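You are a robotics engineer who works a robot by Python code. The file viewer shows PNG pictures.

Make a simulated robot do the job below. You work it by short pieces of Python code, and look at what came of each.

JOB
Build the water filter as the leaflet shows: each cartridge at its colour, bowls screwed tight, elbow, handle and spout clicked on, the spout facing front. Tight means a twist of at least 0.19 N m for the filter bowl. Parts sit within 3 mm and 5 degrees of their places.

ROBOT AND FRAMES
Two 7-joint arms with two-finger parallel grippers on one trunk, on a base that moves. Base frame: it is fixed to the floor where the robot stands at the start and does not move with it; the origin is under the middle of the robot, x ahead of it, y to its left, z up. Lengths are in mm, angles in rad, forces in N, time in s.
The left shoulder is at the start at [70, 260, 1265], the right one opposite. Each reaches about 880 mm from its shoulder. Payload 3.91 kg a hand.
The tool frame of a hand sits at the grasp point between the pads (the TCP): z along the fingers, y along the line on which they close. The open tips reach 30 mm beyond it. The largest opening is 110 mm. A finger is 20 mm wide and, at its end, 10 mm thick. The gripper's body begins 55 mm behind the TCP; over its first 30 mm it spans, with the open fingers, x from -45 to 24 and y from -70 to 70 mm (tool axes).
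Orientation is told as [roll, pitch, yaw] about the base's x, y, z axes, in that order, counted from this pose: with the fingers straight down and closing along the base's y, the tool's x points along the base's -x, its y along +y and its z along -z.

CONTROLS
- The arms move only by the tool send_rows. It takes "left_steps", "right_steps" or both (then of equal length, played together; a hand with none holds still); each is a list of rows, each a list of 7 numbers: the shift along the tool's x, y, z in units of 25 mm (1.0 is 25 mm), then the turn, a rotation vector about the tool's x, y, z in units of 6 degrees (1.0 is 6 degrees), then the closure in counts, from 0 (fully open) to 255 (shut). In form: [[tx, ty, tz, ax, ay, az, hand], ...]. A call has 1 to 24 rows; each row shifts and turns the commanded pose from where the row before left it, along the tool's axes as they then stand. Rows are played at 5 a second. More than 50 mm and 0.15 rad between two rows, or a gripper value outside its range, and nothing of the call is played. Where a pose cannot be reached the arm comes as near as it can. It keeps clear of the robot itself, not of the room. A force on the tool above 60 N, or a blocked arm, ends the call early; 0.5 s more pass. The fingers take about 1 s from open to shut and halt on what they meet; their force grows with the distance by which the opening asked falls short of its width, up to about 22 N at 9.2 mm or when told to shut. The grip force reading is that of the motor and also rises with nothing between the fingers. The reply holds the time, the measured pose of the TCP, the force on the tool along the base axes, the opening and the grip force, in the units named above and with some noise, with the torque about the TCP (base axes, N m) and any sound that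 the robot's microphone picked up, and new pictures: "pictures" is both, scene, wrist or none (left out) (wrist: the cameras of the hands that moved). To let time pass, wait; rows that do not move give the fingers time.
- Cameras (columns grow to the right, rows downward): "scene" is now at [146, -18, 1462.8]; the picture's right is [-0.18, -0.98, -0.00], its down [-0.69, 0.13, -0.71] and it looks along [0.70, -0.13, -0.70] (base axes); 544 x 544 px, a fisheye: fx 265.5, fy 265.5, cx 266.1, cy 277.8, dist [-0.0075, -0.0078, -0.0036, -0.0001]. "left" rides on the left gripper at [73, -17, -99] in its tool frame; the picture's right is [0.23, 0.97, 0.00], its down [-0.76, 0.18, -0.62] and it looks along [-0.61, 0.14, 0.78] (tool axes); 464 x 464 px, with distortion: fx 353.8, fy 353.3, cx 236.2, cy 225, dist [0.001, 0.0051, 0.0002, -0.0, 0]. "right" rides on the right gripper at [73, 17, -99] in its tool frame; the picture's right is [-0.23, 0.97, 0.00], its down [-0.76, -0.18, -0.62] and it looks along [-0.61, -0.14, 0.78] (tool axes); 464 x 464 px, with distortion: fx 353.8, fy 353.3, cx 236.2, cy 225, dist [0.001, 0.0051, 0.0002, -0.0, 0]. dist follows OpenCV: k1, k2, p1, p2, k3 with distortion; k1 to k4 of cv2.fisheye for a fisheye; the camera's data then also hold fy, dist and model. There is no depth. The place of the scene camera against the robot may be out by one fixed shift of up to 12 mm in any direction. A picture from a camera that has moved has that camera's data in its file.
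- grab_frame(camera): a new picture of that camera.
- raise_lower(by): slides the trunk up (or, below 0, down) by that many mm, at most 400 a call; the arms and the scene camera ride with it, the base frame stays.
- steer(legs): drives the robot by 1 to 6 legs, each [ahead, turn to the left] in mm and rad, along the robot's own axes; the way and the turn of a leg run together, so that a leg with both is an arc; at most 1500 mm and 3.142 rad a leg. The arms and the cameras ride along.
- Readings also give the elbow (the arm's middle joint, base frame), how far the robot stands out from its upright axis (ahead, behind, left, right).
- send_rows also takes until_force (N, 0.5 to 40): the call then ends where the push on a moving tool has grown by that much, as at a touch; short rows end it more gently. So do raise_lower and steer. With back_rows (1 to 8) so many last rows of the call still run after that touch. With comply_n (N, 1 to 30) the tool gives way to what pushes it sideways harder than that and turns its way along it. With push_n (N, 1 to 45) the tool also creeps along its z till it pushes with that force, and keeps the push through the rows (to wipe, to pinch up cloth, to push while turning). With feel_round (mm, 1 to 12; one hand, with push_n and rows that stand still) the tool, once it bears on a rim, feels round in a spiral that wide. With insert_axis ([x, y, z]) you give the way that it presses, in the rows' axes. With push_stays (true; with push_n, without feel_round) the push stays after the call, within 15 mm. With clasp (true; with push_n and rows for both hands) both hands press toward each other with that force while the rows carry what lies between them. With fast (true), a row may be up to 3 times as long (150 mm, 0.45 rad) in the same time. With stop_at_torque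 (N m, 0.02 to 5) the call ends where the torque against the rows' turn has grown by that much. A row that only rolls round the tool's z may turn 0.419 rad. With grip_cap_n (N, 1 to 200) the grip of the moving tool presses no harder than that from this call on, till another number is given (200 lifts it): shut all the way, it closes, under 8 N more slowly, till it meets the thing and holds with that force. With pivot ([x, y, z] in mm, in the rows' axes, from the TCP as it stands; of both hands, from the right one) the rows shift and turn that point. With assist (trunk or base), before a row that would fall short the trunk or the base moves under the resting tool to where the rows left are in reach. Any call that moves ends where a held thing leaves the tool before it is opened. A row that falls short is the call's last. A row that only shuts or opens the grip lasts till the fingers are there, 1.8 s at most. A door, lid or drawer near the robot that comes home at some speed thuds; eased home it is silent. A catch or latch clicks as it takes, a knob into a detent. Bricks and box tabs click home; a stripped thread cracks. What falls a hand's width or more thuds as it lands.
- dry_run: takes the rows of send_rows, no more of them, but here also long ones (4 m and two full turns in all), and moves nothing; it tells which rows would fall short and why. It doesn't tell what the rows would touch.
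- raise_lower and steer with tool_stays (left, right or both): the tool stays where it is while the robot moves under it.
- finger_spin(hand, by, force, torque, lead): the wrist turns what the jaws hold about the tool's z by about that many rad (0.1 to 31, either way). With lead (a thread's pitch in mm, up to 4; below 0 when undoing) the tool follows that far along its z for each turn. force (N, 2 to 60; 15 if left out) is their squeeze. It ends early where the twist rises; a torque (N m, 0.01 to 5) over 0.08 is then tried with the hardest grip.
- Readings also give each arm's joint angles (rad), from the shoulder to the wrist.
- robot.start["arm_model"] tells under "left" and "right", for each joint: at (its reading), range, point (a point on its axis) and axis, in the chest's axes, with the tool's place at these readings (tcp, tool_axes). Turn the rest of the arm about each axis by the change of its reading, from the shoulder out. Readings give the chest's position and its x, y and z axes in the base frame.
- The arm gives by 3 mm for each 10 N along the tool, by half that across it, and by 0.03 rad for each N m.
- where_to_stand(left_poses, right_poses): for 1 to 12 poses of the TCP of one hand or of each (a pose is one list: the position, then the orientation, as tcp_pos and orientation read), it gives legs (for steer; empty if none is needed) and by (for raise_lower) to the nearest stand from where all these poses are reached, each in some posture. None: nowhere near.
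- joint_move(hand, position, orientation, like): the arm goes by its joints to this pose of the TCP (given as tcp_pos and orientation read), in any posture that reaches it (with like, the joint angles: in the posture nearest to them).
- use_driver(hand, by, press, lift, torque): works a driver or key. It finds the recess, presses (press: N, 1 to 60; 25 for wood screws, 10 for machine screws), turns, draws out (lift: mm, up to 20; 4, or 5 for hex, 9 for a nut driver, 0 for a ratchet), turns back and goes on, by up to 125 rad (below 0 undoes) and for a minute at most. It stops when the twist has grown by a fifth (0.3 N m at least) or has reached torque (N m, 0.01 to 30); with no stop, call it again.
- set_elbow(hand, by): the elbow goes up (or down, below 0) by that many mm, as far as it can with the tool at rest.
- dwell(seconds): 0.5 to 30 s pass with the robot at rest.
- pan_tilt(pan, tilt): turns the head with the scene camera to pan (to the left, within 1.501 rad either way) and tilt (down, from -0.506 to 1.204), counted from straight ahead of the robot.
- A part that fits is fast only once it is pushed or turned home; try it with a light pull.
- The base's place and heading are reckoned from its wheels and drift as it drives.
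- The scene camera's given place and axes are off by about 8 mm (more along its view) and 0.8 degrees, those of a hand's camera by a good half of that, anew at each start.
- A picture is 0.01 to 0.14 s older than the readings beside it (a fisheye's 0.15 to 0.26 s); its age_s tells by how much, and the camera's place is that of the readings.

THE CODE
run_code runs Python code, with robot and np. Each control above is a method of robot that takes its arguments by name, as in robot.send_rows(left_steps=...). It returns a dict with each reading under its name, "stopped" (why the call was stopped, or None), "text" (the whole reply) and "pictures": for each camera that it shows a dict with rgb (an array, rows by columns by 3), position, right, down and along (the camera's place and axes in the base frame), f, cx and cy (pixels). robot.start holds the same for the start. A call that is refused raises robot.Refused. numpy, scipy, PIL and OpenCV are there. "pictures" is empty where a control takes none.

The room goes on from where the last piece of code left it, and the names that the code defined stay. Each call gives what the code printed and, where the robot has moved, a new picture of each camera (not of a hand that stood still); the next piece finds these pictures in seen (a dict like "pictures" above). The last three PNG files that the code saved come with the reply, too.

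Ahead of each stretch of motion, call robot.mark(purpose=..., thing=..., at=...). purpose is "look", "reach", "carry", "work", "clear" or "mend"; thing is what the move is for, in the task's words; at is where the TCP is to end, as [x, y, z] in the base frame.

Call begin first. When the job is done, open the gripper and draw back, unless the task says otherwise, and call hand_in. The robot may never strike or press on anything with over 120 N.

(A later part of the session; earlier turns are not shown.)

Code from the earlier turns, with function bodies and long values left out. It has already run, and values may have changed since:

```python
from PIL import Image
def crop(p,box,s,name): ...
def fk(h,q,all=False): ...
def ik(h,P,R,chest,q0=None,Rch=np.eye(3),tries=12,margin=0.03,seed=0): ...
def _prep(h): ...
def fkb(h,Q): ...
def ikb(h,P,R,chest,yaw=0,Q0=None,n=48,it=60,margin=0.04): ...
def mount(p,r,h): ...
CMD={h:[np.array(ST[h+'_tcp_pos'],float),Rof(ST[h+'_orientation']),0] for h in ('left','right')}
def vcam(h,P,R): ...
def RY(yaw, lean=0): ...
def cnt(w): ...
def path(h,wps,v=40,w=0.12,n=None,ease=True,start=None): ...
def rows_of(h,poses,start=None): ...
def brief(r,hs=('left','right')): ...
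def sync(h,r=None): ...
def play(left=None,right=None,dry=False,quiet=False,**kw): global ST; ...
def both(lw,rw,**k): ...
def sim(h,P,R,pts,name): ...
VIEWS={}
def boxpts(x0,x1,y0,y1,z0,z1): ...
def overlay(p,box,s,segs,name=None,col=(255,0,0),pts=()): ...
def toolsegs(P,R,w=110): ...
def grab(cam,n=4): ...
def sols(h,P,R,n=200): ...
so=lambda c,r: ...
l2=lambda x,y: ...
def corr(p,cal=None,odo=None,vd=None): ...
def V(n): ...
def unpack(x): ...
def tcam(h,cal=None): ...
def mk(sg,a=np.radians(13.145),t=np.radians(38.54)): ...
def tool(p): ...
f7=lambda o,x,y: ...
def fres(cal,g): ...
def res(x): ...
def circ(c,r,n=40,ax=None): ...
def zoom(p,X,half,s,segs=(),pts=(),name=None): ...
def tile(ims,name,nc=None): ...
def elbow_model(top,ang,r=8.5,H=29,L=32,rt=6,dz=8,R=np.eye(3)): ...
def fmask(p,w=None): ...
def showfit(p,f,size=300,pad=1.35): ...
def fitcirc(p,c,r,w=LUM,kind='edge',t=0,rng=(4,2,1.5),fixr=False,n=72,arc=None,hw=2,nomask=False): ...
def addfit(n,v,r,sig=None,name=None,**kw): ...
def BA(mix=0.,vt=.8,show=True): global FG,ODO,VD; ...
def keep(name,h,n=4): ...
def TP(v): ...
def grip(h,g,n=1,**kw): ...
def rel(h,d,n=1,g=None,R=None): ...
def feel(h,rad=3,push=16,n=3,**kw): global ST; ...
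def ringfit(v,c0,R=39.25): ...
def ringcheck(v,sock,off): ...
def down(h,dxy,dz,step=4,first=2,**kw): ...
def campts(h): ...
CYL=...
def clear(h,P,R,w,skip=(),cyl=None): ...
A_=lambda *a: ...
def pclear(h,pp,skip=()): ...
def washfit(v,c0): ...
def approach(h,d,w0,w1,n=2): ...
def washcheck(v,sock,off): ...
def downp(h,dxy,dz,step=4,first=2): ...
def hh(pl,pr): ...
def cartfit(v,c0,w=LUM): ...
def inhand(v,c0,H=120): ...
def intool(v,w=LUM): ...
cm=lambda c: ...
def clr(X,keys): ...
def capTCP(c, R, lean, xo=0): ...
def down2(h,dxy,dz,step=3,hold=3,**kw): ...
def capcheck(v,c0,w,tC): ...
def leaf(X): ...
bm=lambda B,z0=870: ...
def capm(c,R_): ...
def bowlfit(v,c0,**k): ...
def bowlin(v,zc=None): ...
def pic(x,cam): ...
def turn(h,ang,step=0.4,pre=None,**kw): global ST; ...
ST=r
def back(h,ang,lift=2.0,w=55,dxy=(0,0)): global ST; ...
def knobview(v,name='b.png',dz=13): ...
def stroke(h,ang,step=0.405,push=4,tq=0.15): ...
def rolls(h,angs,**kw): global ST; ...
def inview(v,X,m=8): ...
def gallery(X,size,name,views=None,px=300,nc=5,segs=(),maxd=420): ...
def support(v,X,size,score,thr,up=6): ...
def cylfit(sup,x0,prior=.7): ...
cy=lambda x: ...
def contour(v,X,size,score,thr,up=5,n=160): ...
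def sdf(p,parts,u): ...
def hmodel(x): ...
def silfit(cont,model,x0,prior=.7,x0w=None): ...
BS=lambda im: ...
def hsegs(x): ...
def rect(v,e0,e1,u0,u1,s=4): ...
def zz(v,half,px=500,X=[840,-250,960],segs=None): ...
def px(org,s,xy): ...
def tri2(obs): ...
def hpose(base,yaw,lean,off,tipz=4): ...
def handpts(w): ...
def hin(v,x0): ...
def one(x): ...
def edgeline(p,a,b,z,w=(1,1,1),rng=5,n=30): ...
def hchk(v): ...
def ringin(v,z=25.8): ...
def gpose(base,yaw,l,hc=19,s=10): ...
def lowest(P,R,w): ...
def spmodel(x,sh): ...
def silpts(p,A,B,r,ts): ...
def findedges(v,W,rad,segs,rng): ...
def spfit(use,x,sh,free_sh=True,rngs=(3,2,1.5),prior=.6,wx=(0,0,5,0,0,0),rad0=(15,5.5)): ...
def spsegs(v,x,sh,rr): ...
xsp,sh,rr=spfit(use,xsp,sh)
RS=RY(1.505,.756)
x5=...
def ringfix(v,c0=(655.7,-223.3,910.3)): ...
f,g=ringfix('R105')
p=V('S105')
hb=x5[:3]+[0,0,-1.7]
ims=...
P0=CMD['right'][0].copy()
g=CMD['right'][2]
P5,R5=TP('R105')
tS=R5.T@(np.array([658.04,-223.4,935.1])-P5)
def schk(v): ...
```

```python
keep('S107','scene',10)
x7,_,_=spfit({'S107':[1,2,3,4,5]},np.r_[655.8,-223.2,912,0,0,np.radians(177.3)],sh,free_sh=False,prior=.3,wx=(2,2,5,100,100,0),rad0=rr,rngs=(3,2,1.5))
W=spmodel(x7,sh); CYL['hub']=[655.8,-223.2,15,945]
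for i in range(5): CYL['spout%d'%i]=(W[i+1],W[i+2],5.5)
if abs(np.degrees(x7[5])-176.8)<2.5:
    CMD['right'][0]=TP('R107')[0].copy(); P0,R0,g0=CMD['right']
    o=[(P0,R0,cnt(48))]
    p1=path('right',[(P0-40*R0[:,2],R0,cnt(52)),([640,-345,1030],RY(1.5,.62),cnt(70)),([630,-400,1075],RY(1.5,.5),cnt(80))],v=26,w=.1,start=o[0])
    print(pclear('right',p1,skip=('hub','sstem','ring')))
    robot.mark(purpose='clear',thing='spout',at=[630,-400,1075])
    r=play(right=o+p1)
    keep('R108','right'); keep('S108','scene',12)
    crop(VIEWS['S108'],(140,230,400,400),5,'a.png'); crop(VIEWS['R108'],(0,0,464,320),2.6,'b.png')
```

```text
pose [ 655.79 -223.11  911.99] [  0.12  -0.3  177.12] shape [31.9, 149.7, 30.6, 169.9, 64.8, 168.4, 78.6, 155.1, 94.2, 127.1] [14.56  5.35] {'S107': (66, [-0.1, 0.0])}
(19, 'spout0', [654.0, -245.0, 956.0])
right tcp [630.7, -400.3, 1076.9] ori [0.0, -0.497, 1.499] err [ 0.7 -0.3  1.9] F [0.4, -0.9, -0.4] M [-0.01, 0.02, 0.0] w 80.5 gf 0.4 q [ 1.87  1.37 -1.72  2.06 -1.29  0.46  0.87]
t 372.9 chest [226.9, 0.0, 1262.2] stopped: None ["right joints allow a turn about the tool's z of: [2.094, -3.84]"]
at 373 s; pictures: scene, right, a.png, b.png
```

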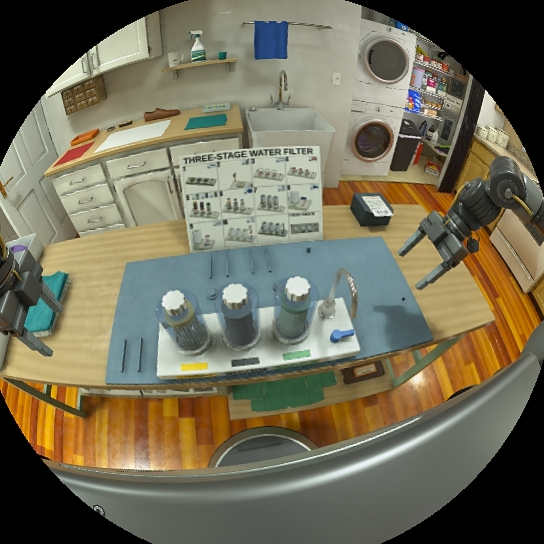

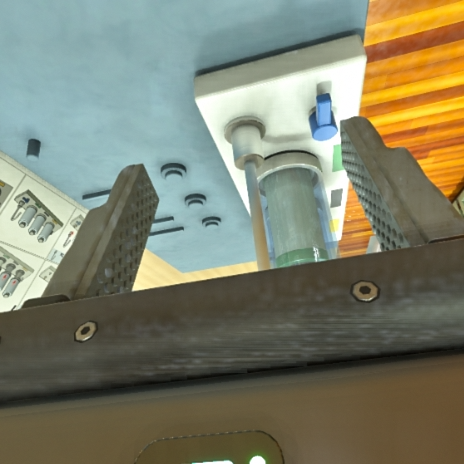

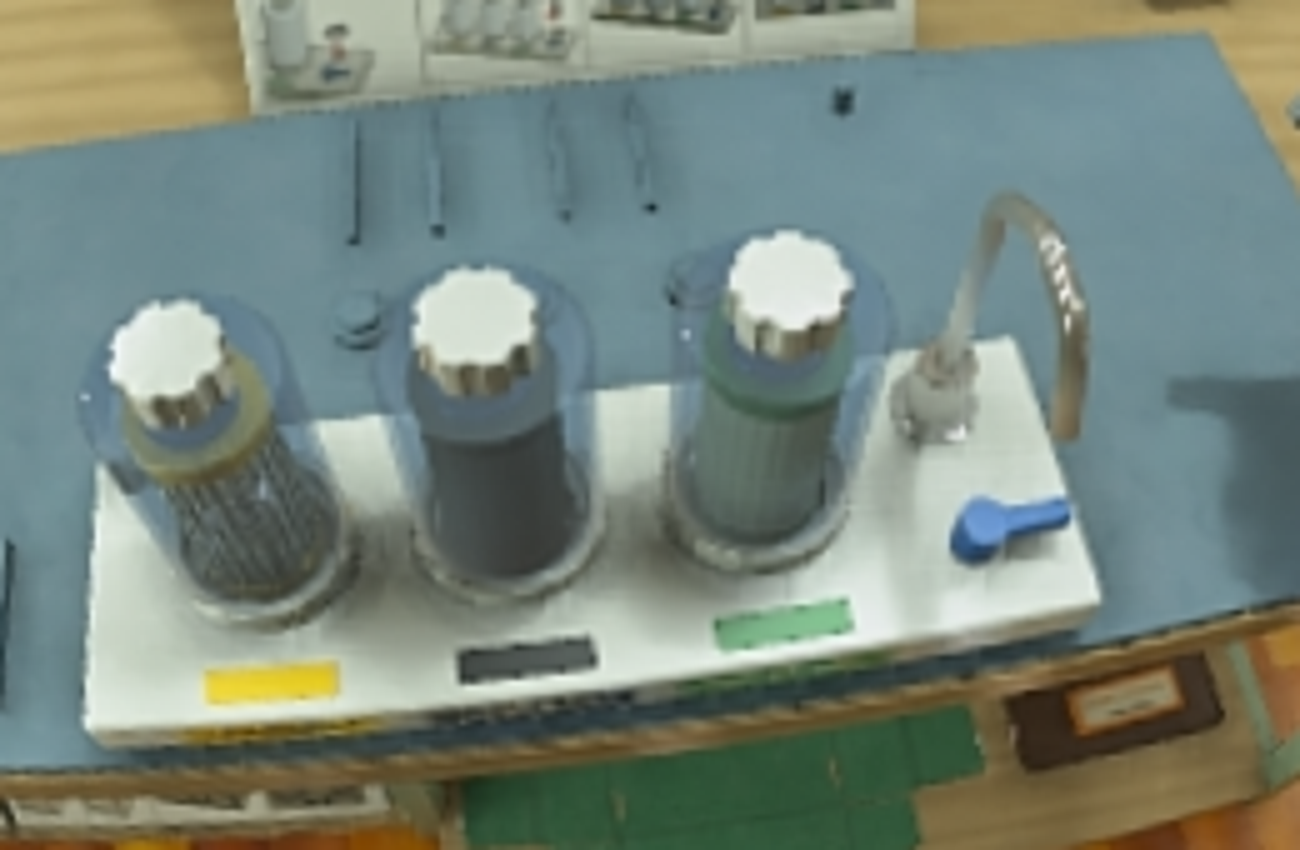

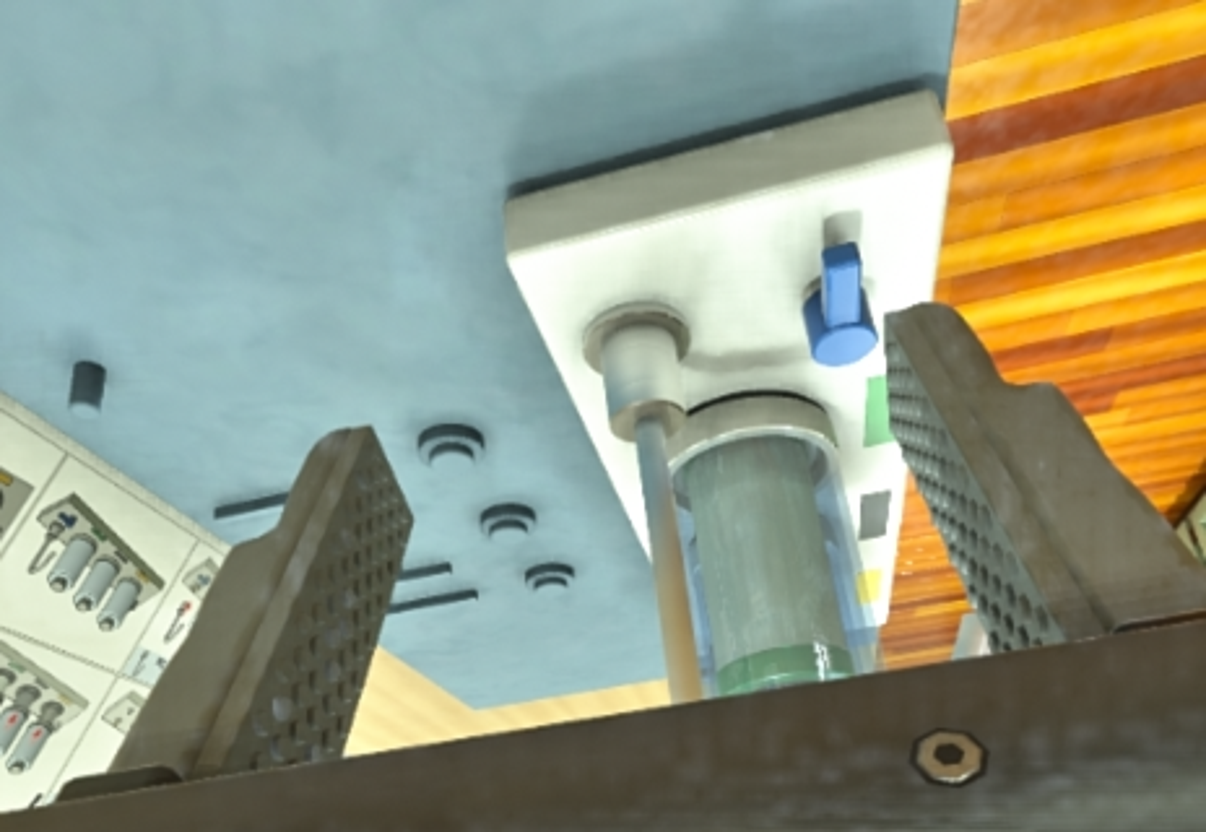

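```python
x8,_,_=spfit({'S108':[1,2,3,4,5],'R108':[0,1]},x7,sh,free_sh=False,prior=.4,wx=(1,1,5,0,0,0),rad0=rr,rngs=(3,2,1.5))
xh2=silfit({'S108':contour('S108',[580,-234,923],36,BS,.22),'R108':contour('R108',[580,-234,923],36,BS,.2)},hmodel,np.array([581.1,-219.2,11.5,911,929.3,-1.63,42,5.6,927.4,920.4]),prior=.5,x0w=np.array([0,0,3,3,3,0,1,1,3,3]))
print('lever vs plate',np.degrees(xh2[5]+np.pi/2+0.056).round(1))
p=V('S108'); ims=[]
for nm,c in (('y',[641.8,96,1066]),('k',[635.3,-15.7,1066]),('g',[628.7,-127.8,1066])):
    f=fitcirc(p,c,21.3,w=[-1,-1,-1],rng=(2,1.5,1.5),fixr=True); d=f['c']-p['position']; t=(np.array(c[:2])-p['position'][:2])@d[:2]/(d[:2]@d[:2])
    print(nm,(p['position']+t*d).round(1)); ims.append(showfit(p,f,330))
ST=dict(ST); keep('L109','left')
ims.append(zoom(V('L109'),[680,150,925],55,3)); ims.append(zz('S108',50,330,X=[620,-223,1000],segs=spsegs('S108',x8,sh,rr))); ims.append(zoom(V('R108'),[580,-234,923],30,5.5,segs=hsegs(xh2)))
tile(ims,'a.png',3); crop(VIEWS['L109'],(120,100,380,330),4,'b.png')
print(ST['left_width'],ST['right_width'])
```

```text
pose [ 656.62 -223.17  912.  ] [  0.49  -0.41 177.09] shape [31.9, 149.7, 30.6, 169.9, 64.8, 168.4, 78.6, 155.1, 94.2, 127.1] [14.56  5.31] {'S108': (54, [-0.0, -0.3]), 'R108': (41, [-0.0, 0.0])}
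[581.748, -218.522, 10.565, 912.15, 929.265, -1.631, 41.88, 4.808, 927.336, 920.291] {'S108': [-0.2, 1.0], 'R108': [-0.1, 0.1]}
lever vs plate -0.2
y [ 641.6   96.4 1066.8]
k [ 635.3  -15.1 1066.8]
g [ 628.9 -127.4 1066.9]
70.3 80.5
at 373 s; pictures: a.png, b.png
```

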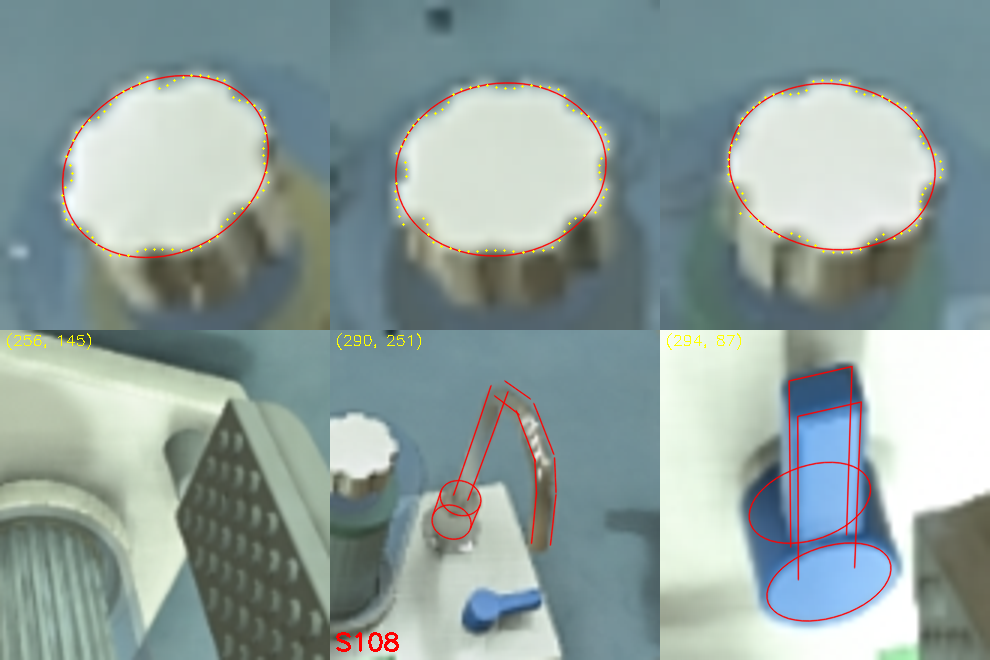

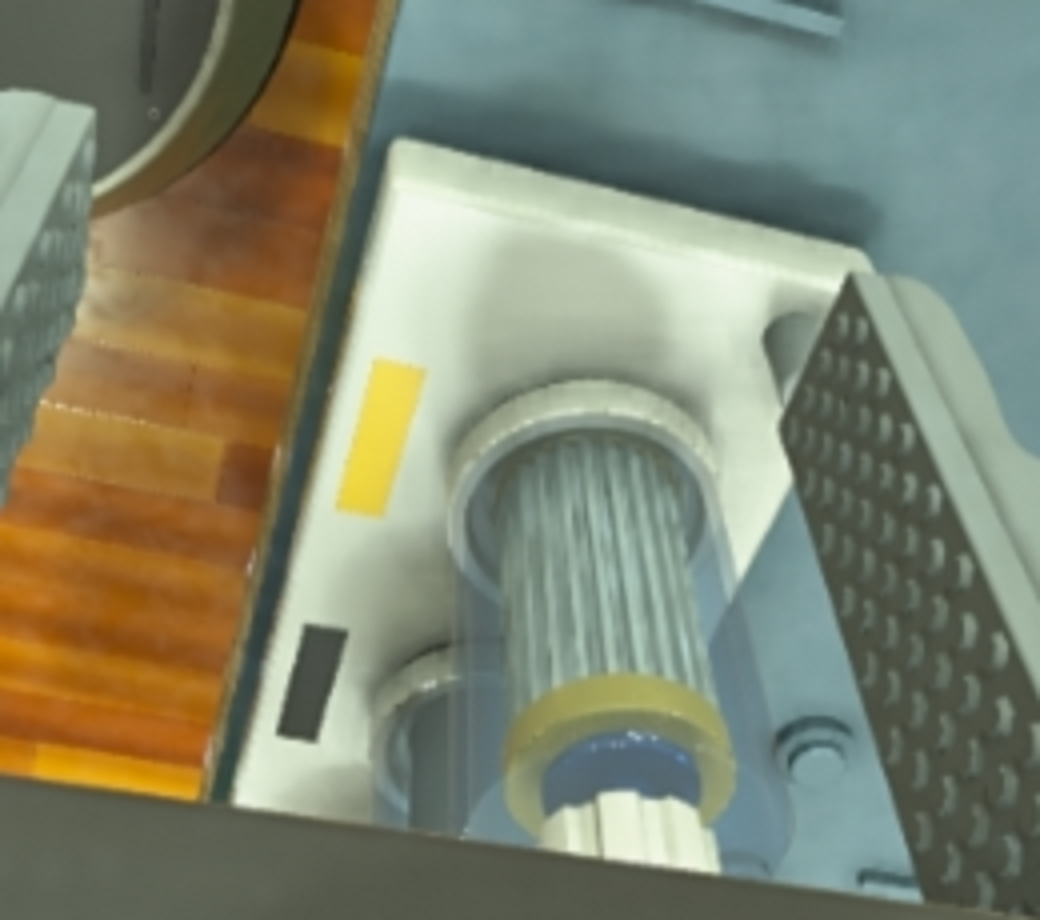

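Request:
hand_in()

```text
Handed in.
```

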